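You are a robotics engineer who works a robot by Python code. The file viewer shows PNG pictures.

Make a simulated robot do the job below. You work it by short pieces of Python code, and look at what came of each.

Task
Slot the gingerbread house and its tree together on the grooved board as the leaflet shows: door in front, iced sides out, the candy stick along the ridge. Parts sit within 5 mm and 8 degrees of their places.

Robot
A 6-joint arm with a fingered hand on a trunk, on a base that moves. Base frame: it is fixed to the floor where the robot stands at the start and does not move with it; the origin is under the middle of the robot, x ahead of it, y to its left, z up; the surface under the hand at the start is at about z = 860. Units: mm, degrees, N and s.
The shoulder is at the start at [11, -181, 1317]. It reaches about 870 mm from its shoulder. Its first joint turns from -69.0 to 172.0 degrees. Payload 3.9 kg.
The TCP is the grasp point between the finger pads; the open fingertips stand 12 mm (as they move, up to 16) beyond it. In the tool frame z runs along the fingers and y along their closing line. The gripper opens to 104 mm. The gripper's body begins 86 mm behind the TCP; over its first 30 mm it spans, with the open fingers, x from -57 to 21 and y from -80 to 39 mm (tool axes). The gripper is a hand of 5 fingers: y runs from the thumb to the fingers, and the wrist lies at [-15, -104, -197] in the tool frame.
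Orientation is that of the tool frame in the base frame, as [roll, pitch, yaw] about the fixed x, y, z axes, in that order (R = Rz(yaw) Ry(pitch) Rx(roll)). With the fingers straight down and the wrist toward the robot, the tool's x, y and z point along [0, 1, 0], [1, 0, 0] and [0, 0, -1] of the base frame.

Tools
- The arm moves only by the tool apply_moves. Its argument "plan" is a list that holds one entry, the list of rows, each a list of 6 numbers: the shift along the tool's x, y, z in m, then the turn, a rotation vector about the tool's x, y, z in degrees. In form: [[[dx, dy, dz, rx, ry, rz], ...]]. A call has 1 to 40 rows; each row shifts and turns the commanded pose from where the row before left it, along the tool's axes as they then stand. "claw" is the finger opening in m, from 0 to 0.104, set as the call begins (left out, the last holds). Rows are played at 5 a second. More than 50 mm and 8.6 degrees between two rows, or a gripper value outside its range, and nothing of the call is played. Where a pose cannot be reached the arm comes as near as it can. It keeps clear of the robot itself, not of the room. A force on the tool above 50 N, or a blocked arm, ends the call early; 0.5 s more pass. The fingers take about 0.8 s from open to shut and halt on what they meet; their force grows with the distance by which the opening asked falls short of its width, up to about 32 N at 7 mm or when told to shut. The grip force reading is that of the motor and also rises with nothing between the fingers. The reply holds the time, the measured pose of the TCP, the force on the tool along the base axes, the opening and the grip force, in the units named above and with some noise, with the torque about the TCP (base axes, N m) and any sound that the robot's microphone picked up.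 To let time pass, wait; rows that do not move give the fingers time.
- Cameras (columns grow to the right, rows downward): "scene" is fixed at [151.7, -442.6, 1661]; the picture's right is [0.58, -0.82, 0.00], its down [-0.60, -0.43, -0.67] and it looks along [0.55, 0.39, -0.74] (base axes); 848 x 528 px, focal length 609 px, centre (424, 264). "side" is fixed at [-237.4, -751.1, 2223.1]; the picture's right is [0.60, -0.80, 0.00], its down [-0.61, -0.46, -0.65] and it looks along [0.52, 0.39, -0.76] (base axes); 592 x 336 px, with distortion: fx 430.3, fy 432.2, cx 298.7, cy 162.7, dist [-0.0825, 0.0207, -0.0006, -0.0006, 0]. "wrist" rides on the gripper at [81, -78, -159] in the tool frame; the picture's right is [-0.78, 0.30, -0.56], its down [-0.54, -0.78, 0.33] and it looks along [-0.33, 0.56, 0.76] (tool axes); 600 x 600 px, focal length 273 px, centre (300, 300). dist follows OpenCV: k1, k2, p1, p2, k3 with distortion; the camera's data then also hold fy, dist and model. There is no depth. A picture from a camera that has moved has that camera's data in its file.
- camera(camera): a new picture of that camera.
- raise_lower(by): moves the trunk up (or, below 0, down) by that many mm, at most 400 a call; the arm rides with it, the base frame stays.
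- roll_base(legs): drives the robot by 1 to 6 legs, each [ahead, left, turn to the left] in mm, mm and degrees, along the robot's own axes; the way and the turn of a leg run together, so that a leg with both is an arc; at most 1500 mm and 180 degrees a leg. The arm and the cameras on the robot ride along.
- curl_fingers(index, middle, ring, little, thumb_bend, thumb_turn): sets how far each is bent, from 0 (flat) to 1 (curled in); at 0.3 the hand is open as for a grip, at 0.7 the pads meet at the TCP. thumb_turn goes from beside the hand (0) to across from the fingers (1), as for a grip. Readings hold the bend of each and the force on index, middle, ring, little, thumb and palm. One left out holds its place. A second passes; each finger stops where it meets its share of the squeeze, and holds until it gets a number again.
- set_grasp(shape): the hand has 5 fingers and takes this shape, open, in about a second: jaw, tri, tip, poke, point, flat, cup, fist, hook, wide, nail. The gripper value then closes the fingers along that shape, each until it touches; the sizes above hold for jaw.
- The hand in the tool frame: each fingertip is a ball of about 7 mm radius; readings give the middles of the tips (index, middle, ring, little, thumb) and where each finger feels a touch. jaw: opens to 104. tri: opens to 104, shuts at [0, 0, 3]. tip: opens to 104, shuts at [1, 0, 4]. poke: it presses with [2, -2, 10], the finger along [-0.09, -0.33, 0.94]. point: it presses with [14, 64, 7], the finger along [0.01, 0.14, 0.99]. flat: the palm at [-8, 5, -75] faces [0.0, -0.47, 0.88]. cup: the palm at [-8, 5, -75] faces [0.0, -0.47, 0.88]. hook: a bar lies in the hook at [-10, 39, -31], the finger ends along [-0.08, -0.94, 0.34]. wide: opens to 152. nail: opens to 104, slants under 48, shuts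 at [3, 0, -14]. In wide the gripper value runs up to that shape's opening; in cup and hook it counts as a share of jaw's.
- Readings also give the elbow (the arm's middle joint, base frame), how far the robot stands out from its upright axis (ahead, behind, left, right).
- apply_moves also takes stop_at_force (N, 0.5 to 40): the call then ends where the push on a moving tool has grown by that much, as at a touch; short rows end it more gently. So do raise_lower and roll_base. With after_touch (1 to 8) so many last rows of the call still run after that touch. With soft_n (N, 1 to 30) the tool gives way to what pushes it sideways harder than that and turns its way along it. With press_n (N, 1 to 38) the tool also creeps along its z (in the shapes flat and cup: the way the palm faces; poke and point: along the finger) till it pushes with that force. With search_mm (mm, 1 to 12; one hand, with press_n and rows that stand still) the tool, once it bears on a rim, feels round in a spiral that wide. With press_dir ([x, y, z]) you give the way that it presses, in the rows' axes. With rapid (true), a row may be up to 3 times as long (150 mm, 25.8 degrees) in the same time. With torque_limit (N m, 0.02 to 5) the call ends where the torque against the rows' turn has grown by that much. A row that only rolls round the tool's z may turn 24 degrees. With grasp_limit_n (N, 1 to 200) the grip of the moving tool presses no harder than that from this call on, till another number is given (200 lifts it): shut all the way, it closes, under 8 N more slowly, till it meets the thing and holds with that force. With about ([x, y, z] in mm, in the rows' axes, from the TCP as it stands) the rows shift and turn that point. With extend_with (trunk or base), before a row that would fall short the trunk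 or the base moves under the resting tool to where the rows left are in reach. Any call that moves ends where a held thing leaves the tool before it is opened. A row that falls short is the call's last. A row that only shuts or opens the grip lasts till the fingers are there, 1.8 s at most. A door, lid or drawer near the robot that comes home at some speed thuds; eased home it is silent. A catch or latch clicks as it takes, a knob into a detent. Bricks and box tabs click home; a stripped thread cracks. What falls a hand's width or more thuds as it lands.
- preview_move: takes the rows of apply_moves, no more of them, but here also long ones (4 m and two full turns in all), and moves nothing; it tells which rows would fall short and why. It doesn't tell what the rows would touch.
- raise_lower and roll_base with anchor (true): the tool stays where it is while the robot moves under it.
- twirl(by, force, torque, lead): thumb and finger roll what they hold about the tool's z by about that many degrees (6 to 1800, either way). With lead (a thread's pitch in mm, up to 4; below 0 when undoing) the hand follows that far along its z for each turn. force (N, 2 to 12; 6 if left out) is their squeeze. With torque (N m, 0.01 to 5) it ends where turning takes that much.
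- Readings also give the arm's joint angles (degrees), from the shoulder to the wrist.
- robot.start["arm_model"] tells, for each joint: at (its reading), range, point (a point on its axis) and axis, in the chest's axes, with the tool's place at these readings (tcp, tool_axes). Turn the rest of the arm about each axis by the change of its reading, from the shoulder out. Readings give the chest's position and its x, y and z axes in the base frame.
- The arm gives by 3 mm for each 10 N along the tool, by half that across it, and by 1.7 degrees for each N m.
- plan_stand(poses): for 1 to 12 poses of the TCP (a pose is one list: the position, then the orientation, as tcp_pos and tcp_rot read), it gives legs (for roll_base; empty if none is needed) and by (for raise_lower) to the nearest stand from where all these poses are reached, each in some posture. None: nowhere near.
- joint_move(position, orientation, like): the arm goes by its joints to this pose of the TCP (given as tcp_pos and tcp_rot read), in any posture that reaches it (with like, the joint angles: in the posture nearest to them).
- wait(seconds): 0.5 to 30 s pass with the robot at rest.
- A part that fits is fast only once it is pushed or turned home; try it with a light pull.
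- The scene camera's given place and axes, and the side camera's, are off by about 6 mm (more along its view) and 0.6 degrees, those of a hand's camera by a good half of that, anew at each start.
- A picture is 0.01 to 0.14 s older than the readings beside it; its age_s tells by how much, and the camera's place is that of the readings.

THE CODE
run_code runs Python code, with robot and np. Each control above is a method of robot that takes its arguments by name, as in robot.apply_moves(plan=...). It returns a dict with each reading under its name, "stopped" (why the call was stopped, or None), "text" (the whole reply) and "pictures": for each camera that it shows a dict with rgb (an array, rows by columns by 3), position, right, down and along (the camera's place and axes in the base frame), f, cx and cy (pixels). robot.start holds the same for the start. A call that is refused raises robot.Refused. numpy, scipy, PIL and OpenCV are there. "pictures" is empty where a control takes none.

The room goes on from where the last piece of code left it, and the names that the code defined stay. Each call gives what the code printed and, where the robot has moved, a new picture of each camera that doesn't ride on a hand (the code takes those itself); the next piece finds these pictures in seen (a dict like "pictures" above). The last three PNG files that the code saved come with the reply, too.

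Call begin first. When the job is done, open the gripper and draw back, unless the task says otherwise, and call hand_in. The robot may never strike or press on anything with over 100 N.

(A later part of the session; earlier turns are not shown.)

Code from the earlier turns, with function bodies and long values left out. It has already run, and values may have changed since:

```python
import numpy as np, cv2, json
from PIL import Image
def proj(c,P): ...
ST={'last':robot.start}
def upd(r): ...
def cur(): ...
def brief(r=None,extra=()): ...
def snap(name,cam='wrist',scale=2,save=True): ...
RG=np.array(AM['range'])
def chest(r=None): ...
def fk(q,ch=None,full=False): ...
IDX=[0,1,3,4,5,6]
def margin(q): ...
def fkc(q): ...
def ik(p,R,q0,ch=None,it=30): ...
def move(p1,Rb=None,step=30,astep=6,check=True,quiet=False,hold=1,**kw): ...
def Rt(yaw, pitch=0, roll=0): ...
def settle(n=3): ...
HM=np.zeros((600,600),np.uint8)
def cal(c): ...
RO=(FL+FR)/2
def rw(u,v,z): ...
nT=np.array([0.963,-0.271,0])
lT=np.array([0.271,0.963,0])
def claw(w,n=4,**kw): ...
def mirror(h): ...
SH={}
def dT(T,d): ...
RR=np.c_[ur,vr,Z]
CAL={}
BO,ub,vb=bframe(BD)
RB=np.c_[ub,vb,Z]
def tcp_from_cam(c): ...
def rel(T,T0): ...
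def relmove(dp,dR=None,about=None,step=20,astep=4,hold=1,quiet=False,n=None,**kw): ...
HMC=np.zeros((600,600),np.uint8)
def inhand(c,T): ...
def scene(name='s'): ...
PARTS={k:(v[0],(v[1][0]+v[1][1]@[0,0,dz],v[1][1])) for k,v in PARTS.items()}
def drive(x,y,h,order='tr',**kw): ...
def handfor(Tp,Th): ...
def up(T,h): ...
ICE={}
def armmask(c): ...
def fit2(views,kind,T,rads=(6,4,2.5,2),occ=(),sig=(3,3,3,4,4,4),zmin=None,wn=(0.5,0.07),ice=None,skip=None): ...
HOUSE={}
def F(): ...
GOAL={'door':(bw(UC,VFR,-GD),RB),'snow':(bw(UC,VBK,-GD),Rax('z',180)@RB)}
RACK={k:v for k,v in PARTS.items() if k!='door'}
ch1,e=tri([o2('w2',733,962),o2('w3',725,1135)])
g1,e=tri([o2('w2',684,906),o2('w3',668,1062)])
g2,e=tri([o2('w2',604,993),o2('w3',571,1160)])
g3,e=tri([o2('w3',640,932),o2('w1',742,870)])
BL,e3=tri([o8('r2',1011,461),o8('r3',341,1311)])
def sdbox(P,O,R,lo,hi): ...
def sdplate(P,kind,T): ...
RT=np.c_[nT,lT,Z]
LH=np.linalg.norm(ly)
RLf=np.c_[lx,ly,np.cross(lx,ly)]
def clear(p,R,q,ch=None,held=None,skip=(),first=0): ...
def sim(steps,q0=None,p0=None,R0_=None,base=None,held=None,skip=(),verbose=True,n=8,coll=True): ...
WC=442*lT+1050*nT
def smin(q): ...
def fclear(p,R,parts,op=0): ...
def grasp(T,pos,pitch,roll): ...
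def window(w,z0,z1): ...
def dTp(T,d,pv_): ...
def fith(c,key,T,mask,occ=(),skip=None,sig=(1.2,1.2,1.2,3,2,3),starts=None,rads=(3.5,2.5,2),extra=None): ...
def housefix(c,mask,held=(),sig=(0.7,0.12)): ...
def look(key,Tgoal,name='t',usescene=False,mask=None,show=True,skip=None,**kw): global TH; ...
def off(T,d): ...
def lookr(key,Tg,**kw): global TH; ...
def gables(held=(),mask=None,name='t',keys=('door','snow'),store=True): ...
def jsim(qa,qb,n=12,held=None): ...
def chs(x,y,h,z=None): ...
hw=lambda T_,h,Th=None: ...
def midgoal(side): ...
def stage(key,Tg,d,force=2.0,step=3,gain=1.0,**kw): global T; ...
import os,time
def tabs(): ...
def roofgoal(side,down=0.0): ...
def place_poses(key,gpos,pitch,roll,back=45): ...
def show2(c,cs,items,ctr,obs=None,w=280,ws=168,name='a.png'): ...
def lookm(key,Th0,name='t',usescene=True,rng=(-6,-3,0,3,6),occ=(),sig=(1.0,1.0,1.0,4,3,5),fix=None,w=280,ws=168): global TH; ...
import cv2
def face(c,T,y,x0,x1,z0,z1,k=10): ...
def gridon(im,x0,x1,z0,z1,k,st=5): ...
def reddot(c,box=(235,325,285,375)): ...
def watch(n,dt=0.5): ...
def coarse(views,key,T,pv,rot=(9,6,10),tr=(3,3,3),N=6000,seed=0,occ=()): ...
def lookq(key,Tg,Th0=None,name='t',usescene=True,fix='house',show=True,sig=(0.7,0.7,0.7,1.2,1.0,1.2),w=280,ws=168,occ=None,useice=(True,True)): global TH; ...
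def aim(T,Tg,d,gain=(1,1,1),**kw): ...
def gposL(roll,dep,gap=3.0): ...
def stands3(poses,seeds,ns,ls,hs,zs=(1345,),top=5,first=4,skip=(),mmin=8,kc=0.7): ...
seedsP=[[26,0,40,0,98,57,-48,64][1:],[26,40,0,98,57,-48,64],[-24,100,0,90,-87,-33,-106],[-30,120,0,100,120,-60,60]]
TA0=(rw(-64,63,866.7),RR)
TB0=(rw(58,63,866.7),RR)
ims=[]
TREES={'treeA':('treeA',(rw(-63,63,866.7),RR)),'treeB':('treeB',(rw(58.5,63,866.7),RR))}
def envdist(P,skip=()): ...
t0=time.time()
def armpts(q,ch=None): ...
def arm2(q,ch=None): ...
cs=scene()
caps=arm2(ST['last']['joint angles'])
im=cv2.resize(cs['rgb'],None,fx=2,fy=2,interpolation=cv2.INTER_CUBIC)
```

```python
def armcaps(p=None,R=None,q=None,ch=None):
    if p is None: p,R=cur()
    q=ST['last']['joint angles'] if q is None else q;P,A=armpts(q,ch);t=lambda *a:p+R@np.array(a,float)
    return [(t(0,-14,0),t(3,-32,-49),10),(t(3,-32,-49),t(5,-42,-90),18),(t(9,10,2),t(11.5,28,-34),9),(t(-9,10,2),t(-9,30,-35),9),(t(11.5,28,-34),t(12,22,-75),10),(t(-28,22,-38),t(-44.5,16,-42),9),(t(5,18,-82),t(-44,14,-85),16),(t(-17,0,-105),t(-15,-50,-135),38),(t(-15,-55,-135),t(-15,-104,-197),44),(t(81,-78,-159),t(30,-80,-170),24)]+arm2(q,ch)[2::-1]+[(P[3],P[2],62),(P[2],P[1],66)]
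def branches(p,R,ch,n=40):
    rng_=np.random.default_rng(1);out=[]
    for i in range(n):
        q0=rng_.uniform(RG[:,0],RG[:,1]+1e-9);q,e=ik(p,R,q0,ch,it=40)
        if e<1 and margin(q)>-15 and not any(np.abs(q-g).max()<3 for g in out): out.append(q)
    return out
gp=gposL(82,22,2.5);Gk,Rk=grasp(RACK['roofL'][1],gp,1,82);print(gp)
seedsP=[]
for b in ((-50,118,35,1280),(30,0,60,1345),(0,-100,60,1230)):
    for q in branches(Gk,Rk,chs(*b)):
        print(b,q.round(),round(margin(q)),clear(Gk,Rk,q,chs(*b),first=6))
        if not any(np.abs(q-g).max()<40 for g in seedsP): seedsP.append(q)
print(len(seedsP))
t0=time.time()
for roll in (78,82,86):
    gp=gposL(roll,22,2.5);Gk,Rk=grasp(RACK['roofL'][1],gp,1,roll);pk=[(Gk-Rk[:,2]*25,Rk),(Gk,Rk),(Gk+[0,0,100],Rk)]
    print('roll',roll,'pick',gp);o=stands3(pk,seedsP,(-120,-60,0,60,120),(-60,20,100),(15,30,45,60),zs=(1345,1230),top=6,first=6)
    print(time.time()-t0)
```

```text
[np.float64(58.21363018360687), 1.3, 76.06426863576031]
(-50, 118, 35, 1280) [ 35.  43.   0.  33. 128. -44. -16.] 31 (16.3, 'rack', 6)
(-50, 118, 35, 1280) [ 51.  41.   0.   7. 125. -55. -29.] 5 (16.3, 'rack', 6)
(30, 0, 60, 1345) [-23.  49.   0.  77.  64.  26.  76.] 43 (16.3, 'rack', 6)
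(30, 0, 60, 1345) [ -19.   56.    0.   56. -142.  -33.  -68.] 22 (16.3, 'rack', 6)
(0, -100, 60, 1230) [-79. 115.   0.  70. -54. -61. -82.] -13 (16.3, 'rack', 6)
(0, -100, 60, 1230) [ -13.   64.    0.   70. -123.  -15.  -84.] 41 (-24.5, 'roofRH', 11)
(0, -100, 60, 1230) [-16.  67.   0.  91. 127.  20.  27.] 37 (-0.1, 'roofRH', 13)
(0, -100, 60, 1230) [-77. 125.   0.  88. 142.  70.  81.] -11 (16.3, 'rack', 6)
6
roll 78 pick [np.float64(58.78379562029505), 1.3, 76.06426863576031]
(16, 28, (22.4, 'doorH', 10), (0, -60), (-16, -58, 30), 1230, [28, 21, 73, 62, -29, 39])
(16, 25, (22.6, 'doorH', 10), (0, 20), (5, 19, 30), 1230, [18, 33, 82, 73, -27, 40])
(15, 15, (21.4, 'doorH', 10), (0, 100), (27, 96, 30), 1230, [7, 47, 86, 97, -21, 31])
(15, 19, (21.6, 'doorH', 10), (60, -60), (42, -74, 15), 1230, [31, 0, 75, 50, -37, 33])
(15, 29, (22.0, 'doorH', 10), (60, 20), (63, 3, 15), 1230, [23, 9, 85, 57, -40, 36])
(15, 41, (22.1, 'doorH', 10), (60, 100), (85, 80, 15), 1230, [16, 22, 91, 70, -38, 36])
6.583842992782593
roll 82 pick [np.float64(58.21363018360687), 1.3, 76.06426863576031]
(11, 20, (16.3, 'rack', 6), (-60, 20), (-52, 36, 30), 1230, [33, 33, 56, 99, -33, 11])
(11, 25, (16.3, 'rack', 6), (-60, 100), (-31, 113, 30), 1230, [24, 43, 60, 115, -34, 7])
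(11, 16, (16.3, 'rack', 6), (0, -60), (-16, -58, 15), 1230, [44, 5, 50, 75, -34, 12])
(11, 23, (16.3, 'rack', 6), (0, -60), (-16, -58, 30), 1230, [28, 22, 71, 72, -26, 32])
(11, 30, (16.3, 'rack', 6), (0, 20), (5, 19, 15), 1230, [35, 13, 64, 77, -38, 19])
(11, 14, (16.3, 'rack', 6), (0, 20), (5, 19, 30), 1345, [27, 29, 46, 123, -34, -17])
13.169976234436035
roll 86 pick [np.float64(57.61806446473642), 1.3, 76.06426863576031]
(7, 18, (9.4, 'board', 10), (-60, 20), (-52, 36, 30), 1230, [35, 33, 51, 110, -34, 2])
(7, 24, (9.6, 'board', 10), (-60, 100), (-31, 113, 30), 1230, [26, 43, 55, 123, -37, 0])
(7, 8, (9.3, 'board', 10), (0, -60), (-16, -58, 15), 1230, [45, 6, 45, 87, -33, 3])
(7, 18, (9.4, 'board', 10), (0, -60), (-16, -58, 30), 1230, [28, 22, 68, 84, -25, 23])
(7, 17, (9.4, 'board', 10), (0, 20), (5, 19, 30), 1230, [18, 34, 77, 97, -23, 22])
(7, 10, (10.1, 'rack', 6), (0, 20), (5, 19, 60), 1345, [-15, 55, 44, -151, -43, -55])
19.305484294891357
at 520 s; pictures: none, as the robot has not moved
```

```python
rollL=80;gpL=gposL(rollL,23,1.7);print(gpL)
Gk,Rk=grasp(RACK['roofL'][1],gpL,1,rollL);Gn,Rn=grasp((np.zeros(3),np.eye(3)),gpL,1,rollL);THnomL=(-Rn.T@Gn,Rn.T)
pk=[(Gk+[0,0,45],Rk),(Gk,Rk),(Gk+[0,0,150],Rk)]
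o=stands3(pk,[[18,33,0,82,73,-27,40]],(-60,-20,20,60),(-20,20,60,100),(10,20,30),zs=(1280,1230,1180),top=8,first=6,kc=2)
pl=place_poses('roofL',gpL,1,rollL,35)
seedsQ=[[-26,58,0,89,0,-81,-119],[7,9,0,107,134,90,5],[20,20,0,90,-40,-70,-150],[20,30,0,90,40,-60,-60]]
for b in ((-200,100,10,1230),(-150,0,30,1230)):
    for q in branches(*pl[2],chs(*b)): print(b,q.round(),round(margin(q)),round(smin(q)),clear(*pl[2],q,chs(*b),first=6))
o=stands3(pl,seedsQ,(-280,-220,-160,-100),(-100,0,100),(-10,10,30,50),zs=(1230,),top=14,first=6,kc=2)
```

```text
[np.float64(57.7020646110512), 1.3, 75.06426863576031]
(37, 37, (18.4, 'rack', 6), (-20, 60), (-3, 63, 20), 1180, [33, 22, 79, 64, -41, 43])
(37, 37, (18.4, 'rack', 6), (-20, 100), (8, 102, 10), 1180, [40, 14, 72, 66, -48, 33])
(37, 37, (18.4, 'rack', 6), (60, 60), (74, 42, 20), 1230, [17, 19, 95, 57, -37, 49])
(36, 36, (18.4, 'rack', 6), (-20, 20), (-14, 25, 20), 1180, [37, 17, 75, 59, -41, 42])
(36, 36, (18.4, 'rack', 6), (-20, 100), (8, 102, 20), 1180, [30, 29, 82, 71, -41, 43])
(36, 36, (18.4, 'rack', 6), (20, 100), (46, 91, 10), 1230, [31, 13, 79, 67, -45, 32])
(36, 36, (18.4, 'rack', 6), (60, 20), (63, 3, 20), 1230, [22, 13, 92, 51, -38, 47])
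(35, 35, (18.4, 'rack', 6), (60, 100), (85, 80, 10), 1280, [22, 11, 84, 68, -42, 28])
(-200, 100, 10, 1230) [ 36.  21.   0.  81. 155.  77.  -9.] 9 97 (61.1, 'roofRH', 6)
(-200, 100, 10, 1230) [  37.    8.    0.   66.  -41.  -68. -179.] -7 82 (61.1, 'roofRH', 6)
(-200, 100, 10, 1230) [-69. 161.   0.  86.  54. -47. -83.] -14 66 (61.1, 'roofRH', 6)
(-150, 0, 30, 1230) [ -59.  153.    0.   91. -112.   58.   89.] -6 76 (61.1, 'roofRH', 6)
(-150, 0, 30, 1230) [  16.   22.    0.   96.  -35.  -92. -169.] 3 96 (61.1, 'roofRH', 6)
(-150, 0, 30, 1230) [-58. 139.   0. 112.  48. -71. -75.] 8 77 (61.1, 'roofRH', 6)
(-150, 0, 30, 1230) [ 15.  44.   0. 106. 167. 103.  11.] -3 75 (61.1, 'roofRH', 6)
(22, 22, (61.1, 'roofRH', 6), (-220, -100), (-239, -37, 10), 1230, [53, -1, 60, 131, 77, -3])
(18, 18, (61.1, 'roofRH', 6), (-160, -100), (-181, -53, 10), 1230, [42, -4, 81, 129, 84, -10])
(17, 17, (61.1, 'roofRH', 6), (-100, 0), (-96, 27, 10), 1230, [26, 6, 108, 140, 93, -18])
(16, 16, (61.1, 'roofRH', 6), (-280, 0), (-270, 76, 10), 1230, [57, 11, 51, 142, 69, -5])
(15, 15, (61.1, 'roofRH', 6), (-220, 0), (-212, 60, 10), 1230, [44, 10, 76, 144, 80, -11])
(15, 15, (61.1, 'roofRH', 6), (-220, 100), (-185, 156, -10), 1230, [51, -1, 63, 143, 66, -18])
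(15, 15, (61.1, 'roofRH', 6), (-160, 0), (-154, 43, 10), 1230, [34, 9, 93, 143, 87, -14])
(15, 15, (61.1, 'roofRH', 6), (-160, 100), (-127, 140, -10), 1230, [39, -3, 84, 144, 73, -24])
(14, 14, (61.1, 'roofRH', 6), (-280, -100), (-297, -20, 50), 1230, [23, 46, 69, -16, -88, -157])
(14, 14, (61.1, 'roofRH', 6), (-100, 100), (-69, 123, -10), 1230, [29, -4, 101, 143, 79, -29])
(12, 12, (61.1, 'roofRH', 6), (-220, -100), (-239, -37, 50), 1230, [12, 47, 87, -12, -99, -152])
(12, 12, (61.1, 'roofRH', 6), (-100, -100), (-123, -69, 10), 1230, [32, -10, 96, 123, 87, -16])
(10, 10, (61.1, 'roofRH', 6), (-280, -100), (-297, -20, 30), 1230, [49, 26, 61, 147, 81, 0])
(10, 10, (61.1, 'roofRH', 6), (-220, -100), (-239, -37, 30), 1230, [39, 26, 81, 149, 92, -1])
at 520 s; pictures: none, as the robot has not moved
```

```python
o=stands3(pl,[[-26,58,0,89,0,-81,-119],[0,40,0,77,-19,-84,-139]],(-320,-280,-240,-200,-160,-120),(-100,-50,0,50,100),(30,40,50,60,70),zs=(1345,),top=10,first=6,kc=2)
def sim2(steps,q,p,R,b,zc,**kw):
    cp=ST['last']['chest position'];ST['last']['chest position']=[cp[0],cp[1],zc]
    try: return sim(steps,q0=q,p0=p,R0_=R,base=b,**kw)
    finally: ST['last']['chest position']=cp
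bp=(74,42,20);qk,e=ik(Gk,Rk,np.array([17,19,0,95,57,-37,49.]),chs(*bp,1230));print(qk,e)
p1=Gk+[0,0,115+40];q1,e=ik(p1,Rk,qk,chs(*bp,1345));print(q1)
hvL=handfor(up(off(GOAL['roofL'],[0,-40,0]),40),THnomL);print(hvL[0])
for r_ in o[:6]:
    print(r_[4]);sim2([('b',*r_[4],'tr'),('m',*hvL),('m',*pl[1])],q1,p1,Rk,bp,1345,held=('roof',THnomL),skip=('roofLR',),n=14)
```

```text
(33, 33, (61.1, 'roofRH', 6), (-280, -100), (-297, -20, 60), 1345, [0, 54, 65, -3, -79, -134])
(33, 33, (61.1, 'roofRH', 6), (-280, 0), (-270, 76, 50), 1345, [-1, 52, 69, -6, -74, -139])
(33, 33, (61.1, 'roofRH', 6), (-240, 100), (-204, 161, 40), 1345, [-8, 54, 80, -5, -73, -138])
(32, 32, (61.1, 'roofRH', 6), (-320, 50), (-295, 135, 50), 1345, [0, 56, 58, -2, -64, -140])
(31, 31, (61.1, 'roofRH', 6), (-320, -100), (-335, -10, 60), 1345, [12, 51, 48, -9, -69, -141])
(31, 31, (61.1, 'roofRH', 6), (-240, -50), (-245, 17, 50), 1345, [2, 46, 75, -12, -82, -141])
(31, 31, (61.1, 'roofRH', 6), (-240, 0), (-231, 65, 50), 1345, [-11, 56, 81, -2, -81, -132])
(30, 30, (61.1, 'roofRH', 6), (-200, 50), (-179, 102, 40), 1345, [-5, 46, 87, -12, -82, -142])
(28, 28, (61.1, 'roofRH', 6), (-320, -50), (-322, 39, 60), 1345, [-4, 58, 58, 2, -69, -134])
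(27, 27, (61.1, 'roofRH', 6), (-280, -50), (-283, 28, 50), 1345, [11, 44, 62, -15, -75, -145])
[ 16.82  19.     0.    90.31  64.56 -33.75  39.62] 0.0456693862373877
[ 17.74  19.67   0.    95.4   58.04 -36.85  48.44]
[ 531.75 -199.56 1056.44]
(-297, -20, 60)
b [ 206.  417. 1097.] q [17, 19, 95, 58, -36, 48] margin 43 clear (-111.7, 'wallL', 99)
m [ 532. -200. 1056.] q [2, 23, 103, 23, -17, 91] margin -999 clear (-91.9, 'wallL', 99)
(-270, 76, 50)
b [ 302.  419. 1097.] q [17, 19, 95, 58, -36, 48] margin 43 clear (-153.5, 'wallL', 99)
m [ 532. -200. 1056.] q [-1, 25, 99, -6, -12, 126] margin -999 clear (-128.5, 'wallL', 99)
(-204, 161, 40)
b [ 419.  400. 1097.] q [17, 19, 95, 58, -36, 48] margin 43 clear (-177.7, 'wallL', 99)
m [ 532. -200. 1056.] q [0, 24, 101, 5, -15, 113] margin -999 clear (-148.7, 'wallL', 99)
(-295, 135, 50)
b [ 277.  478. 1097.] q [17, 19, 95, 58, -36, 48] margin 43 clear (-203.6, 'wallL', 99)
m [ 532. -200. 1056.] q [2, 25, 102, 28, -18, 88] margin -999 clear (-175.0, 'wallL', 99)
(-335, -10, 60)
b [ 168.  427. 1097.] q [17, 19, 95, 58, -36, 48] margin 43 clear (-111.0, 'wallL', 99)
m [ 532. -200. 1056.] q [2, 24, 102, 24, -17, 91] margin -999 clear (-91.3, 'wallL', 99)
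(-245, 17, 50)
b [ 327.  360. 1097.] q [17, 19, 95, 58, -36, 48] margin 43 clear (-103.5, 'wallL', 99)
m [ 532. -200. 1056.] q [0, 22, 99, -3, -13, 120] margin -999 clear (-82.1, 'wallL', 99)
at 520 s; pictures: none, as the robot has not moved
```

```python
o=stands3(pl,[[37,8,0,66,-41,-68,150],[30,0,0,90,-50,-70,140]],(-280,-240,-200,-160,-120,-80,-40),(-50,0,50,100),(-40,-30,-20,-10,0,10),zs=(1345,1280,1230),top=12,first=6,kc=2)
print('B');oB=stands3(pl,[[21,10,0,83,127,83,18]],(-240,-200,-160,-120,-80),(-100,-50,0,50,100),(0,10,20,30),zs=(1345,1280),top=6,first=6,kc=2)
```

```text
(12, 12, (61.1, 'roofRH', 6), (-240, 0), (-231, 65, 10), 1345, [47, 1, 31, -58, -54, -154])
(12, 12, (61.1, 'roofRH', 6), (-200, -50), (-206, 6, 10), 1345, [42, -4, 40, -61, -61, -155])
(11, 11, (61.1, 'roofRH', 6), (-240, -50), (-245, 17, 10), 1345, [56, -2, 13, -66, -53, -143])
(11, 11, (61.1, 'roofRH', 6), (-240, 50), (-218, 113, 0), 1345, [53, -3, 19, -64, -47, -151])
(10, 10, (61.1, 'roofRH', 6), (-280, 100), (-243, 172, 10), 1345, [50, 11, 23, -53, -44, -156])
(10, 10, (61.1, 'roofRH', 6), (-200, -50), (-206, 6, 0), 1345, [53, -12, 18, -71, -55, -145])
(10, 10, (61.1, 'roofRH', 6), (-200, 0), (-193, 54, 0), 1345, [45, -9, 34, -65, -54, -156])
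(9, 9, (61.1, 'roofRH', 6), (-160, -50), (-168, -5, 10), 1345, [34, -7, 54, -61, -65, -161])
(8, 8, (61.1, 'roofRH', 6), (-240, 50), (-218, 113, 10), 1345, [42, 5, 41, -51, -54, -161])
(8, 8, (61.1, 'roofRH', 6), (-200, 50), (-179, 102, -10), 1345, [49, -13, 24, -69, -48, -154])
(8, 8, (61.1, 'roofRH', 6), (-40, 100), (-11, 107, 0), 1230, [18, -12, 105, -51, -76, 159])
B
(28, 28, (61.1, 'roofRH', 6), (-120, -100), (-143, -64, 20), 1345, [25, 4, 88, 132, 83, 1])
(27, 27, (61.1, 'roofRH', 6), (-240, -50), (-245, 17, 10), 1345, [51, 4, 42, 131, 62, 9])
(26, 26, (61.1, 'roofRH', 6), (-240, -100), (-258, -31, 20), 1345, [48, 10, 47, 134, 68, 11])
(26, 26, (61.1, 'roofRH', 6), (-200, -100), (-220, -42, 20), 1345, [39, 9, 65, 135, 75, 6])
(26, 26, (61.1, 'roofRH', 6), (-200, -50), (-206, 6, 10), 1345, [40, 2, 62, 133, 69, 2])
(26, 26, (61.1, 'roofRH', 6), (-160, -100), (-181, -53, 20), 1345, [31, 7, 77, 134, 80, 4])
at 520 s; pictures: none, as the robot has not moved
```

```python
pk=[(Gk+[0,0,45],Rk),(Gk,Rk),(Gk+[0,0,80],Rk),(Gk+[0,0,150],Rk)]
o=stands3(pk,[[-23,49,0,77,64,26,76],[-10,40,0,60,0,40,120]],(-120,-80,-40,0,40,80),(-100,-50,0,50,100),(35,45,55,65,75),zs=(1345,),top=12,first=10,kc=1.2)
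for r_ in o[:5]: print([ (q[IDX].round().tolist(),round(smin(q))) for q in r_[7]])
```

```text
(13, 13, (27.6, 'rack', 10), (0, 0), (0, 0, 35), 1345, [19, 31, 66, 100, -21, 10])
(11, 11, (27.6, 'rack', 10), (0, 50), (14, 48, 35), 1345, [13, 38, 70, 113, -21, 5])
(10, 10, (28.6, 'rack', 10), (40, 0), (39, -11, 35), 1345, [11, 29, 79, 84, -16, 27])
(9, 9, (28.7, 'rack', 10), (40, -50), (25, -59, 35), 1345, [18, 22, 73, 76, -18, 27])
(8, 8, (31.2, 'rack', 10), (80, -50), (63, -70, 35), 1345, [12, 19, 82, 60, -16, 41])
(-15, 12, (-12.1, 'rack', 10), (0, 0), (0, 0, 45), 1345, [8, 34, 55, -20, 22, 136])
(-16, 12, (-13.1, 'rack', 10), (-40, 50), (-25, 59, 45), 1345, [10, 39, 43, -19, 32, 137])
(-19, 11, (-16.1, 'rack', 10), (40, 100), (66, 85, 35), 1345, [0, 34, 65, -28, 25, 142])
[([20.0, 32.0, 67.0, 101.0, -22.0, 11.0], 23), ([25.0, 30.0, 50.0, 122.0, -28.0, -15.0], 25), ([18.0, 32.0, 75.0, 84.0, -21.0, 29.0], 25), ([17.0, 34.0, 86.0, 63.0, -23.0, 55.0], 34)]
[([13.0, 39.0, 70.0, 114.0, -21.0, 5.0], 23), ([18.0, 36.0, 55.0, 129.0, -29.0, -16.0], 30), ([11.0, 40.0, 79.0, 98.0, -18.0, 24.0], 21), ([9.0, 44.0, 90.0, 72.0, -18.0, 55.0], 26)]
[([11.0, 30.0, 79.0, 84.0, -17.0, 27.0], 21), ([15.0, 29.0, 67.0, 112.0, -20.0, -2.0], 20), ([10.0, 30.0, 86.0, 68.0, -18.0, 45.0], 26), ([10.0, 33.0, 95.0, 49.0, -22.0, 67.0], 38)]
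[([19.0, 23.0, 73.0, 77.0, -18.0, 28.0], 24), ([22.0, 24.0, 61.0, 105.0, -20.0, -2.0], 19), ([18.0, 23.0, 80.0, 62.0, -20.0, 43.0], 30), ([18.0, 24.0, 89.0, 45.0, -26.0, 63.0], 44)]
[([12.0, 19.0, 83.0, 61.0, -17.0, 41.0], 27), ([14.0, 20.0, 74.0, 86.0, -15.0, 15.0], 18), ([12.0, 19.0, 88.0, 48.0, -19.0, 54.0], 35), ([13.0, 21.0, 97.0, 35.0, -27.0, 70.0], 51)]
at 520 s; pictures: none, as the robot has not moved
```

```python
o=stands3(pk,[[-19,56,0,56,-142,-33,-68]],(-120,-80,-40,0,40,80),(-100,-50,0,50,100),(45,55,65,75,85),zs=(1345,),top=8,first=10,kc=1.2)
for r_ in o[:5]: print([ (q[IDX].round().tolist(),round(smin(q))) for q in r_[7]])
# joint-space flip with the panel in hand
def jsim2(qa,qb,ch,n=24,held=None,skip=()):
    pa=fk(qa,ch)[0];pb=fk(qb,ch)[0];dev=0;cc=(1e9,);zmin=1e9;tl=[]
    for s in np.linspace(0,1,n+1):
        q=qa+(qb-qa)*s;p,R=fk(q,ch);u=np.clip((p-pa)@(pb-pa)/max((pb-pa)@(pb-pa),1e-6),0,1);dev=max(dev,np.linalg.norm(p-pa-u*(pb-pa)));cc=min(cc,clear(p,R,q,ch,held,skip));zmin=min(zmin,p[2]);tl.append(int(np.degrees(np.arcsin(R[2,1]))))
    return round(dev),round(zmin),cc,tl[::4]
bq=(-143,-64,20);ch=chs(*bq,1345);qa=np.array([20,14,0,96,50,-40,52.]);pa,Ra=fk(qa,ch);print(pa)
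hvL=handfor(up(off(GOAL['roofL'],[0,-40,0]),70),THnomL);qb,e=ik(*hvL,np.array([25,4,0,88,132,83,1.]),ch);print(hvL[0],qb,jsim2(qa,qb,ch,held=('roof',THnomL),skip=('roofLR',)))
```

```text
(2, 12, (1.5, 'roofRH', 11), (80, -50), (63, -70, 55), 1345, [-13, 53, 73, -132, -15, -86])
[([-13.0, 53.0, 74.0, -133.0, -16.0, -87.0], 29), ([-9.0, 48.0, 67.0, -152.0, -18.0, -74.0], 34), ([-17.0, 58.0, 78.0, -116.0, -16.0, -98.0], 27), ([-28.0, 72.0, 88.0, -84.0, -23.0, -118.0], 31)]
[ 522.78  -20.3  1107.81]
[ 531.75 -199.56 1086.44] [ 27.75   6.45   0.    96.4  134.54  91.14  -5.88] (180, 1086, (63.9, 'roofRH', 3), [0, 10, 9, -2, -20, -36, -44])
at 520 s; pictures: none, as the robot has not moved
```

```python
p,R=cur();bp=(63,3,20)
hov=Gk+[0,0,45]
steps=[('m',np.array([520,-130,1120.]),Rt(25,-10,0)),('m',np.array([470,-10,1120.]),Rt(0,5,10)),('b',*bp,'tr'),('m',np.array([690,-40,1120.]),Rt(-5,5,45)),('m',hov+[0,0,115+30],Rk)]
MM,CC_,q,pe,Re=sim(steps,n=10)
print(sim2([('m',hov+[0,0,20],Rk),('m',hov,Rk),('m',Gk,Rk)],q,hov+[0,0,30],Rk,bp,1230,skip=('roofLR',))[:2])
print([fclear(Gk+[0,0,h],Rk,{**RACK,**TREES},18) for h in (0,10,20,45)])
```

```text
m [ 520. -130. 1120.] q [34, 45, 90, 43, -97, 4] margin 12 clear (58.6, 'roofRH', 2)
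m [ 470.  -10. 1120.] q [23, 25, 114, 12, -96, 37] margin 18 clear (148.3, 'doorH', 3)
b [ 670. -156. 1120.] q [23, 25, 114, 12, -96, 37] margin 18 clear (103.0, 'roofRH', 12)
m [ 690.  -40. 1120.] q [19, 24, 111, 34, -69, 51] margin 20 clear (100.8, 'roofRH', 13)
m [ 741.   54. 1132.] q [23, 13, 94, 48, -41, 52] margin 34 clear (94.5, 'roofRH', 13)
m [ 741.   54. 1007.] q [22, 13, 94, 49, -40, 51] margin 36 clear (39.9, 'table', 13)
m [741.  54. 987.] q [22, 13, 91, 51, -38, 47] margin 36 clear (33.6, 'table', 13)
m [741.  54. 942.] q [20, 12, 86, 59, -34, 38] margin 36 clear (17.5, 'rack', 5)
(np.float64(35.850342036114), (17.5, 'rack', 5))
[(5.7, 'roofL', 1), (5.7, 'roofL', 1), (6.0, 'roofL', 2), (11.2, 'roofL', 2)]
at 520 s; pictures: none, as the robot has not moved
```

```python
for b in ((63,3,20,1230),(63,3,20,1260),(74,42,20,1260),(46,91,10,1260),(85,80,10,1280),(46,91,20,1260),(5,19,25,1250),(25,55,20,1250),(25,55,20,1275)):
    ch=chs(*b);q,e=ik(Gk,Rk,np.array([20,12,0,86,59,-34,38.]),ch);caps=armcaps(Gk,Rk,q,ch);out=[]
    for i in range(10,15):
        a,b_,r_=caps[i];P=np.array([a+(b_-a)*s for s in np.linspace(0,1,8)]);out.append(min((round(float((d-r_).min())),k) for k,d in envdist(P).items()))
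    print(b,q[IDX].round(),round(margin(q)),round(smin(q)),out,armpts(q,ch)[0][2].round())
```

```text
(63, 3, 20, 1230) [ 21.  13.  86.  59. -35.  39.] 36 49 [(36, 'rack'), (50, 'table'), (32, 'table'), (19, 'table'), (62, 'table')] [ 297. -181.  940.]
(63, 3, 20, 1260) [ 21.  13.  82.  65. -32.  31.] 36 44 [(35, 'rack'), (55, 'wallLH'), (54, 'table'), (40, 'table'), (83, 'table')] [ 296. -181.  970.]
(74, 42, 20, 1260) [ 17.  19.  86.  71. -32.  32.] 42 42 [(35, 'rack'), (54, 'wallLH'), (53, 'table'), (40, 'table'), (83, 'table')] [ 296. -180.  969.]
(46, 91, 10, 1260) [ 31.  13.  67.  80. -42.  15.] 36 45 [(31, 'rack'), (67, 'wallLH'), (79, 'table'), (65, 'table'), (118, 'table')] [ 293. -123. 1000.]
(85, 80, 10, 1280) [ 23.  12.  76.  77. -40.  18.] 35 47 [(32, 'rack'), (65, 'wallLH'), (74, 'table'), (60, 'table'), (112, 'table')] [ 293. -134.  994.]
(46, 91, 20, 1260) [ 21.  26.  77.  86. -33.  22.] 49 39 [(33, 'rack'), (58, 'wallLH'), (73, 'table'), (59, 'table'), (104, 'table')] [ 294. -162.  992.]
(5, 19, 25, 1250) [ 27.  22.  71.  78. -31.  25.] 45 36 [(33, 'rack'), (55, 'wallLH'), (70, 'table'), (57, 'table'), (99, 'table')] [ 297. -180.  992.]
(25, 55, 20, 1250) [ 26.  21.  73.  79. -34.  23.] 44 40 [(33, 'rack'), (59, 'wallLH'), (68, 'table'), (54, 'table'), (100, 'table')] [ 294. -161.  987.]
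(25, 55, 20, 1275) [ 27.  20.  67.  86. -34.  15.] 43 37 [(31, 'rack'), (61, 'wallLH'), (87, 'table'), (73, 'table'), (120, 'table')] [ 297. -159. 1013.]
at 520 s; pictures: none, as the robot has not moved
```

```python
bp=(25,55,20)
steps=[('m',np.array([520,-130,1120.]),Rt(25,-10,0)),('m',np.array([480,-10,1120.]),Rt(0,5,10)),('b',*bp,'tr'),('m',np.array([690,-30,1120.]),Rt(-5,5,45)),('m',hov+[0,0,95+40],Rk)]
def run(steps,force=6,**kw):
    for st in steps:
        r=move(st[1],st[2],stop_at_force=force,**kw) if st[0]=='m' else drive(*st[1:])
        if r['stopped']: print('STOPPED');return False
    return True
MM,CC_,q,pe,Re=sim(steps,n=10)
if MM>8 and CC_[0]>30 and run(steps):
    claw(26,3)
    r=upd(robot.raise_lower(by=float(1250-ST['last']['chest position'][2])));brief(r,['joint angles','chest position'])
    sim([('m',hov,Rk),('m',Gk,Rk)],skip=('roofLR',));c=snap('w')
```

```text
m [ 520. -130. 1120.] q [34, 45, 90, 43, -97, 4] margin 12 clear (58.6, 'roofRH', 2)
m [ 480.  -10. 1120.] q [24, 25, 112, 12, -95, 36] margin 18 clear (148.2, 'doorH', 3)
b [ 642. -106. 1120.] q [24, 25, 112, 12, -95, 36] margin 19 clear (147.6, 'roofRH', 13)
m [ 690.  -30. 1120.] q [22, 32, 102, 43, -64, 47] margin 22 clear (125.6, 'roofRH', 13)
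m [ 741.   54. 1122.] q [27, 21, 84, 63, -38, 43] margin 42 clear (113.5, 'roofRH', 13)
t 526.5 pos [519.1, -130.3, 1119.3] rot [-169.9, 0.2, 114.9] F [0.5, -0.5, 0.4] M [0.01, 0.06, 0.0] w 17.0 g 0.0 ff [0.0, 0.0, 0.0, 0.1, 0.1, 0.0] stop None ('joint angles', [34.2, 45.2, 0.0, 91.7, 42.6, -98.7, 5.3])
t 532.1 pos [480.3, -9.8, 1121.4] rot [174.8, -10.1, 90.9] F [0.8, -0.2, 0.5] M [0.02, 0.02, 0.01] w 17.0 g 0.0 ff [0.0, 0.0, 0.0, 0.0, 0.0, 0.0] stop None ('joint angles', [25.2, 25.2, 0.0, 112.9, 11.7, -96.1, 36.7])
t 534.8 pos [643.4, -109.9, 1120.1] rot [174.8, -10.1, 80.5] F [-0.2, 0.6, 0.0] M [0.01, -0.04, 0.03] w 17.0 g 0.0 ff [0.1, 0.1, 0.0, 0.0, 0.0, 0.1] stop None ('robot x, y, heading', [25.3, 59.2, 19.3]) ('joint angles', [25.2, 25.1, 0.0, 112.8, 11.8, -96.2, 36.7]) ('elbow', [292.2, -190.7, 1089.9])
t 538.9 pos [691.6, -29.3, 1120.3] rot [172.8, -45.0, 90.0] F [0.4, 0.5, 0.1] M [-0.02, -0.02, -0.01] w 17.0 g 0.1 ff [0.0, 0.0, 0.1, 0.0, 0.0, 0.0] stop None ('joint angles', [22.6, 31.0, 0.0, 103.7, 42.6, -65.0, 47.6])
t 543.4 pos [738.7, 51.6, 1121.9] rot [175.6, -79.9, 85.6] F [0.0, -0.3, 0.1] M [-0.02, 0.01, 0.01] w 17.0 g 0.0 ff [0.1, 0.0, 0.0, 0.0, 0.0, 0.0] stop None ('joint angles', [26.6, 21.2, 0.0, 86.4, 62.7, -39.6, 44.7])
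t 546.1 pos [737.7, 54.5, 1025.1] rot [175.1, -79.9, 86.2] F [0.8, -0.6, 1.0] M [0.04, -0.01, 0.0] w 24.0 g 0.0 ff [0.0, 0.0, 0.0, 0.0, 0.0, 0.0] stop None ('joint angles', [26.9, 21.6, 0.0, 88.5, 61.9, -39.6, 46.1]) ('chest position', [9.3, 48.2, 1251.1])
m [741.  54. 987.] q [26, 21, 82, 69, -36, 36] margin 44 clear (42.2, 'treeBR', 8)
m [741.  54. 942.] q [26, 20, 74, 78, -34, 24] margin 44 clear (17.5, 'rack', 5)
at 546 s; pictures: scene, side, w.png
```

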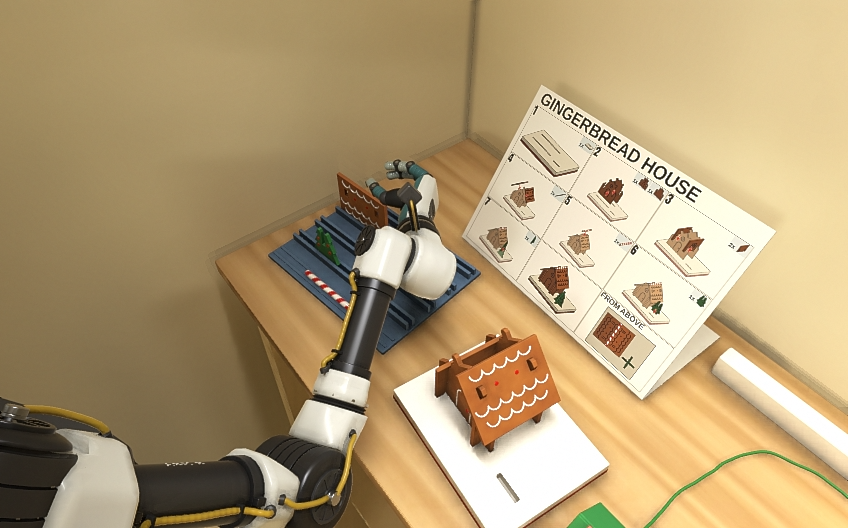

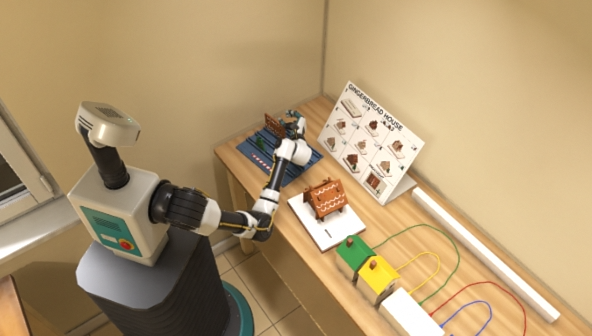

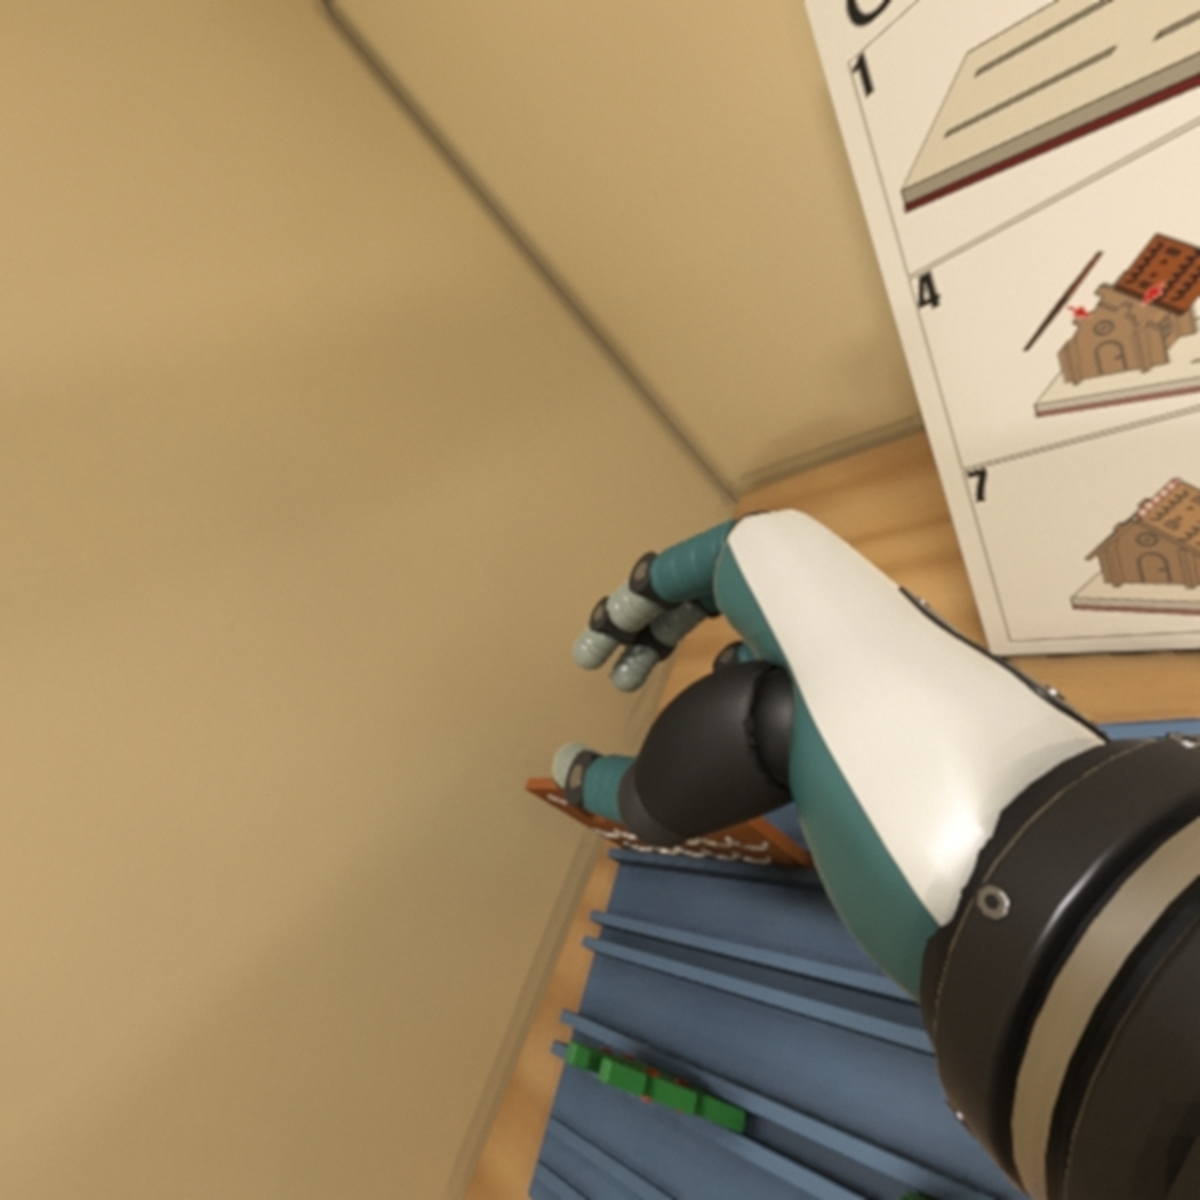

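```python
r=move(Gk+[0,0,38],Rk,step=10,stop_at_force=4);settle(1)
c0=cal(snap('t',save=False));cs=scene();am=armmask(cs)
kind,T=RACK['roofL']
T2,cw,obs,q_,dc=fit2([(c0,HM|HMC),(cs,am)],kind,T,(4,3,2),(),sig=(0.7,0.7,0.3,2,0.2,0.5),wn=(0.8,0.1),zmin=885,ice=ICE['roofL'])
print(rel(T2,T),q_,dc);show2(cw,cs,[('roof',T2)],T2[0]+T2[1]@[20,0,60],obs,210,140)
pe,Re=tcp_from_cam(cw);print((pe-T2[0])@T2[1],(cur()[0]-T2[0])@T2[1],gpL)
```

```text
t 548.3 pos [742.5, 51.7, 977.7] rot [175.6, -79.9, 85.6] F [-0.8, 0.6, -0.7] M [0.02, -0.01, 0.05] w 24.0 g 0.0 ff [0.1, 0.1, 0.1, 0.1, 0.1, 0.0] stop None ('joint angles', [26.3, 21.0, 0.0, 81.8, 69.7, -36.4, 35.6])
[ 0.3  -0.01 -0.22 -0.09 -0.3  -0.27] [(78, 0.17), (104, 0.08), (27, 0.12), (86, 0.08)] [ 0.05 -0.45 -0.65  0.03 -0.01  0.04]
[ 58.9    2.87 111.  ] [ 59.47   3.35 110.92] [np.float64(57.7020646110512), 1.3, 75.06426863576031]
at 549 s; pictures: scene, side, a.png
```

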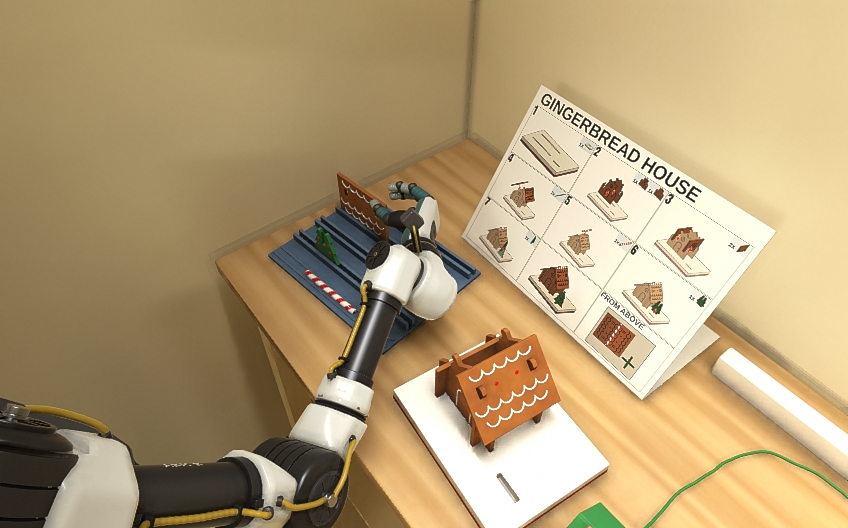

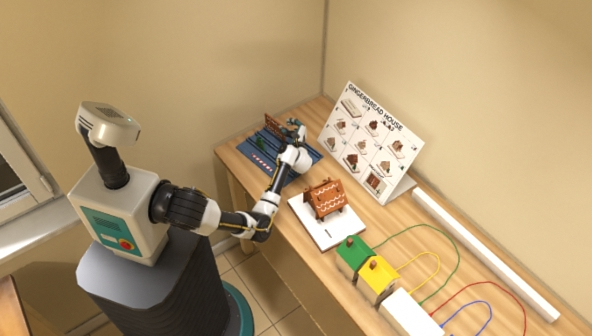

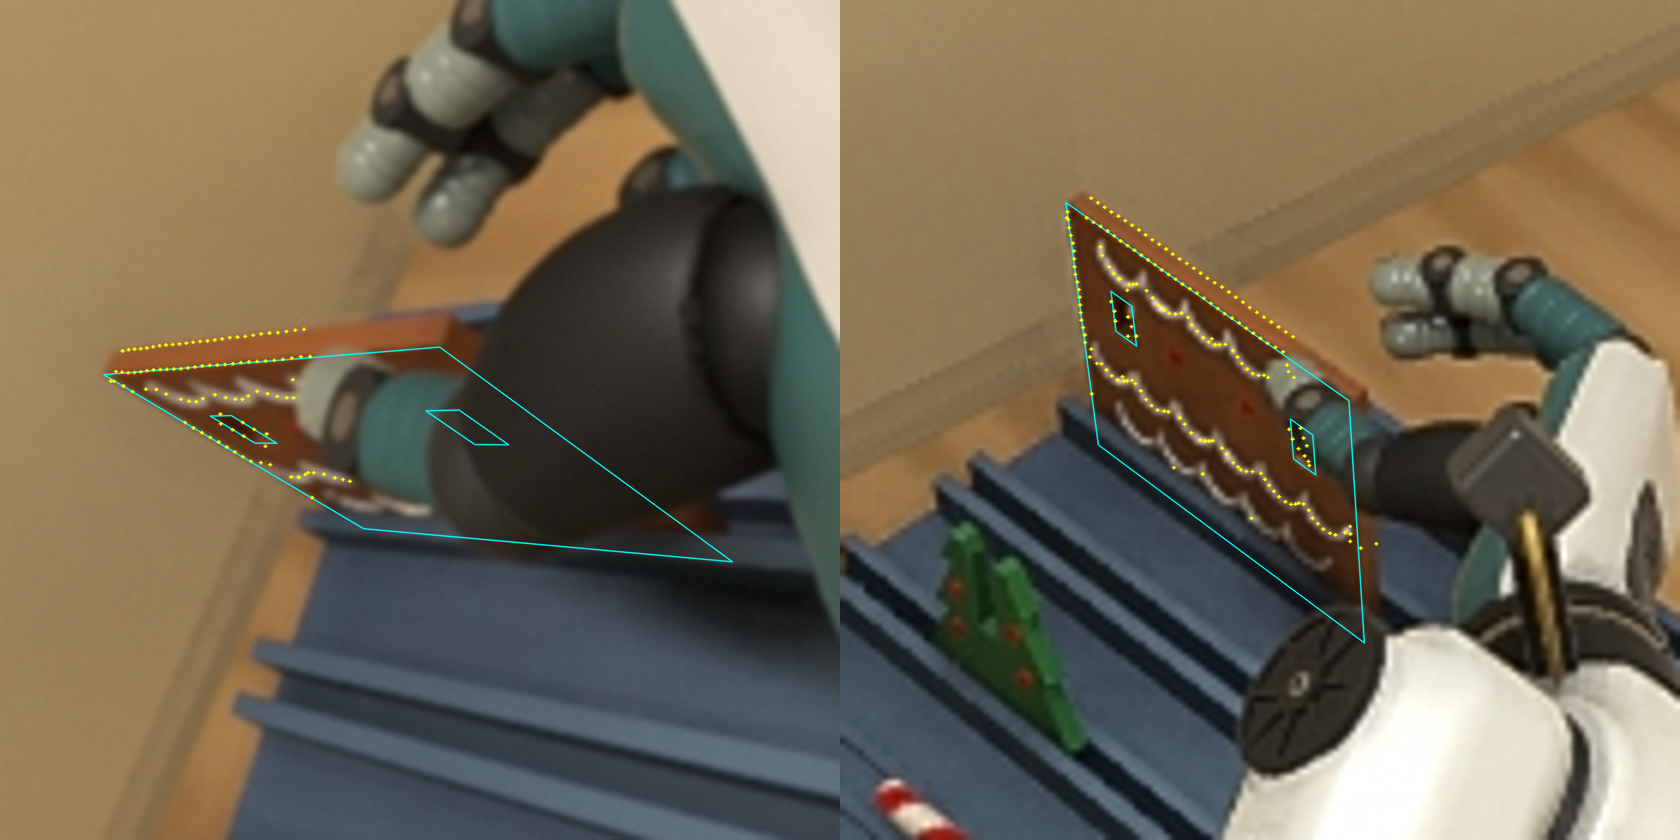

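```python
RACK['roofL']=('roof',dT(T,0.7*np.r_[rel(T2,T)])) if False else ('roof',T2)
Tk=RACK['roofL'][1]
r=relmove(Tk[1]@[57.7-59.2,1.3-3.1,0],quiet=True,hold=0)
r=relmove([0,0,-35.5],step=6,stop_at_force=3);settle(1)
def where(key,Tk,w=210,ws=140,ctr=(20,0,60),sig=(0.3,0.3,0.2,0.5,0.1,0.2)):
    c0=cal(snap('t',save=False));cs=scene();am=armmask(cs);kind=PARTS[key][0]
    T2,cw,obs,q_,dc=fit2([(c0,HM|HMC),(cs,am)],kind,Tk,(4,3,2),(),sig=sig,wn=(0.8,0.1),zmin=885,ice=ICE.get(key))
    print(rel(T2,Tk),q_,dc);pe,Re=tcp_from_cam(cw);print('tcp in plate',(pe-T2[0])@T2[1],(cur()[0]-T2[0])@T2[1])
    show2(cw,cs,[(kind,T2)],T2[0]+T2[1]@np.array(ctr,float),obs,w,ws);return T2,cw,cs
T2,cw,cs=where('roofL',Tk)
p,R=cur();ft=np.array(ST['last']['fingertips']);X=p+ft@R.T;print((X-T2[0])@T2[1])
im=Image.open('a.png');uv=proj(cs,X[[0,1,4]]);uvc=proj(cs,T2[0]+T2[1]@[20,0,60])[0];x0=int(uvc[0]-70);y0=int(uvc[1]-70);a=np.array(im)
for u in uv: cv2.circle(a,(int(840+(u[0]-x0+0.5)*6),int((u[1]-y0+0.5)*6)),int(7*609/1030*6),(255,0,255),1)
Image.fromarray(a).save('a.png')
```

```text
t 552.0 pos [742.2, 51.9, 942.5] rot [175.6, -79.9, 85.6] F [0.5, 0.7, 0.2] M [-0.03, -0.03, 0.02] w 24.0 g 0.0 ff [0.0, 0.1, 0.1, 0.2, 0.1, 0.0] stop None
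[ 0.   -0.   -0.06 -0.08  0.02  0.13] [(113, 0.14), (112, 0.07), (61, 0.11), (80, 0.08)] [-0.01  0.66 -1.19 -0.02  0.04 -0.02]
tcp in plate [59.92  1.49 75.53] [59.39  2.98 75.51]
[[ 52.67  23.33  83.83]
 [ 57.29  23.92  66.47]
 [118.51  -2.8   61.66]
 [125.83  -3.68  49.2 ]
 [ 56.43 -18.31  73.92]]
at 553 s; pictures: scene, side, a.png
```

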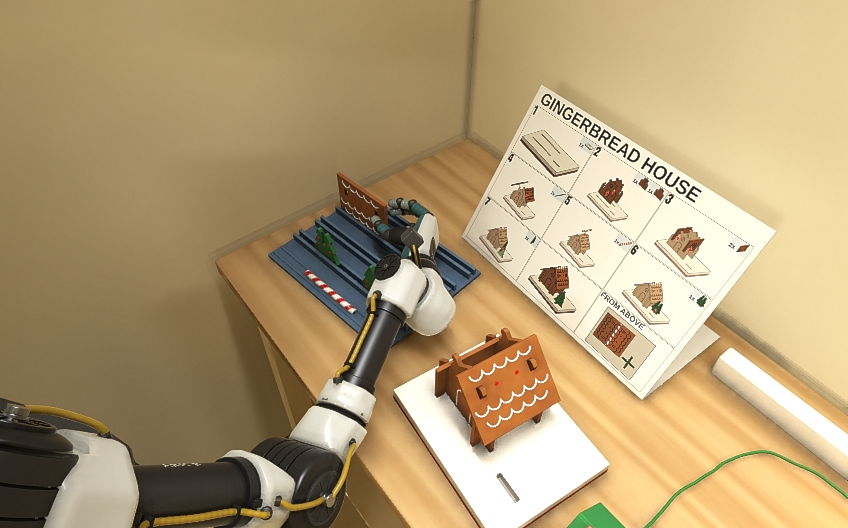

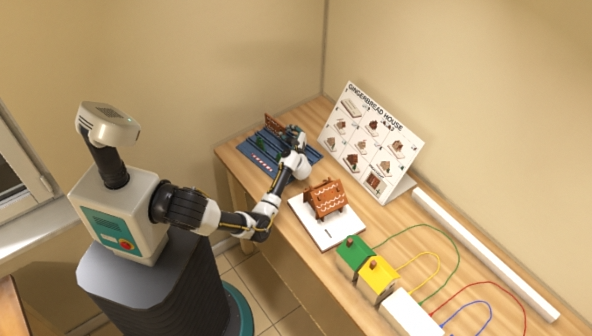

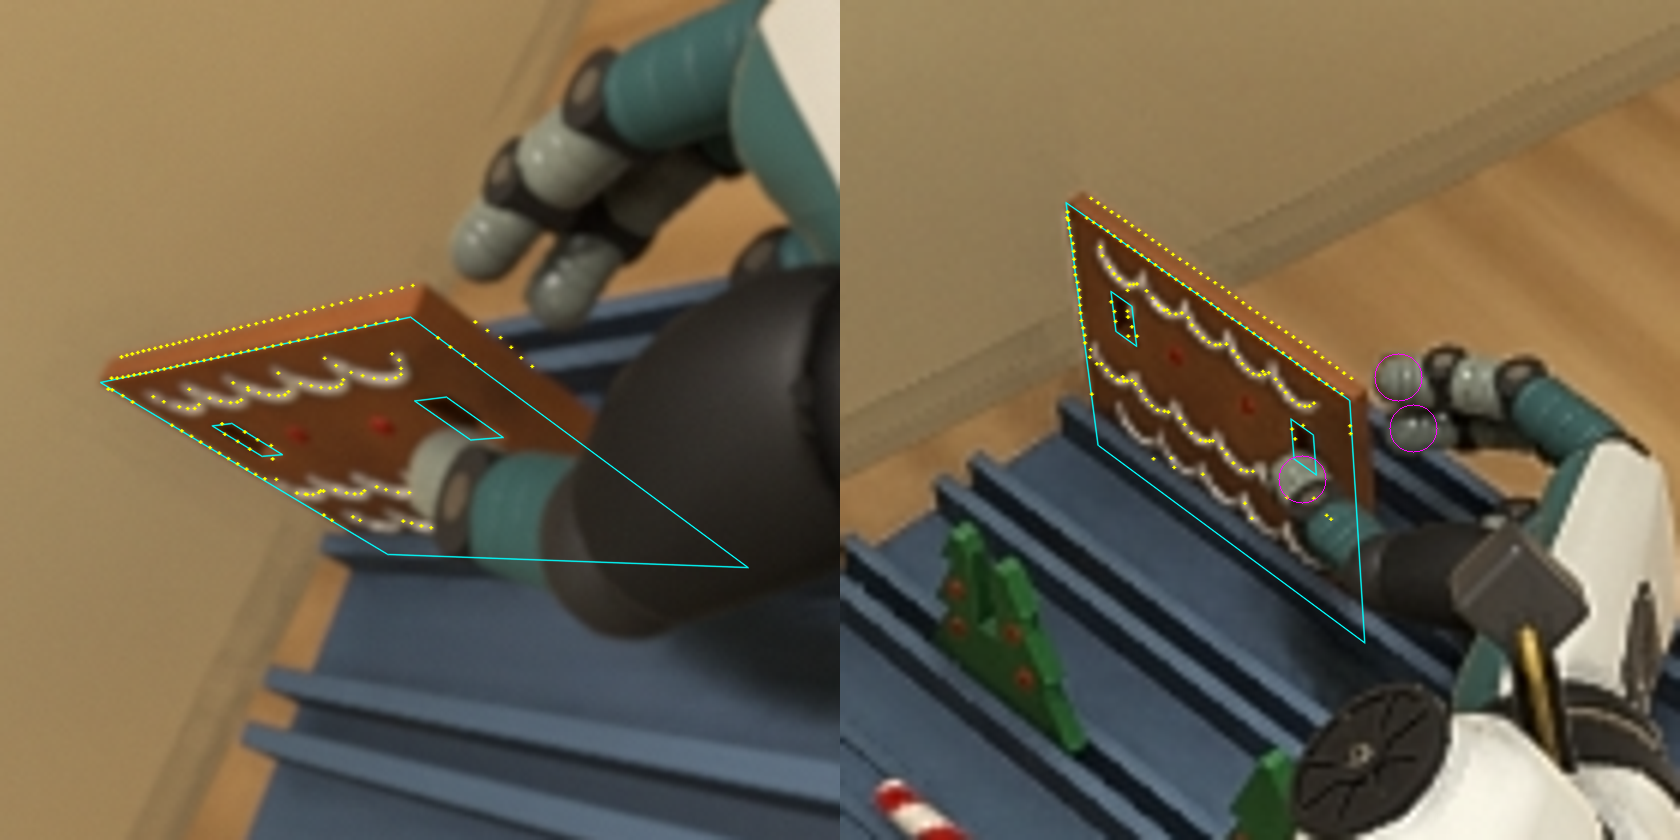

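```python
r=relmove(Tk[1]@[-2.2,-0.5,0],quiet=True);settle(1)
T2,cw,cs=where('roofL',Tk)
TH=inhand(cw,T2);THref=TH
r=claw(0,8,grasp_limit_n=16);brief(r,['fingertips','touch']);print(F())
T=lookq('roofL',Tk,fix=None,occ=[],w=210,ws=140)
p,R=cur();print((p+np.array(ST['last']['fingertips'])[[0,1,4]]@R.T-T[0])@T[1])
```

```text
[-0.    0.02 -0.06 -0.05  0.01  0.09] [(110, 0.13), (107, 0.06), (54, 0.11), (75, 0.07)] [ 0.1  -0.48 -0.84  0.01  0.03 -0.01]
tcp in plate [57.13  0.3  75.28] [55.8   0.86 74.8 ]
t 555.9 pos [740.5, 55.8, 941.5] rot [175.6, -79.9, 85.6] F [0.3, 1.0, -0.1] M [0.02, 0.03, 0.0] w 1.0 g 16.0 ff [9.1, 6.2, 0.0, 0.0, 15.6, 0.0] stop None ('fingertips', [[9.4, 7.3, 4.3], [-8.3, 6.6, 2.9], [-24.9, -6.4, -63.9], [-36.5, -6.0, -68.9], [-0.4, -9.1, 2.6]]) ('touch', [[10.0, 2.8, 3.8], [-9.1, 2.7, 3.2], None, None, [0.5, -3.5, 4.1]])
[-0.27  0.88 -0.12]
camfix 0 coarse [ 0.97 -0.51 -0.08  1.02  0.26  0.59] 42.4 fit (316, 365) [-0.48 -0.22  0.17 -0.02 -0.17 -0.24]
   rel goal [-0.72  0.18 -0.28  0.92  0.16  0.43] holes [-0.56 -1.18 -0.13] [-0.56 -0.57 -0.35]
[[50.29  8.92 83.77]
 [54.72  8.19 66.58]
 [53.62 -7.5  74.43]]
at 556 s; pictures: scene, side, a.png
```

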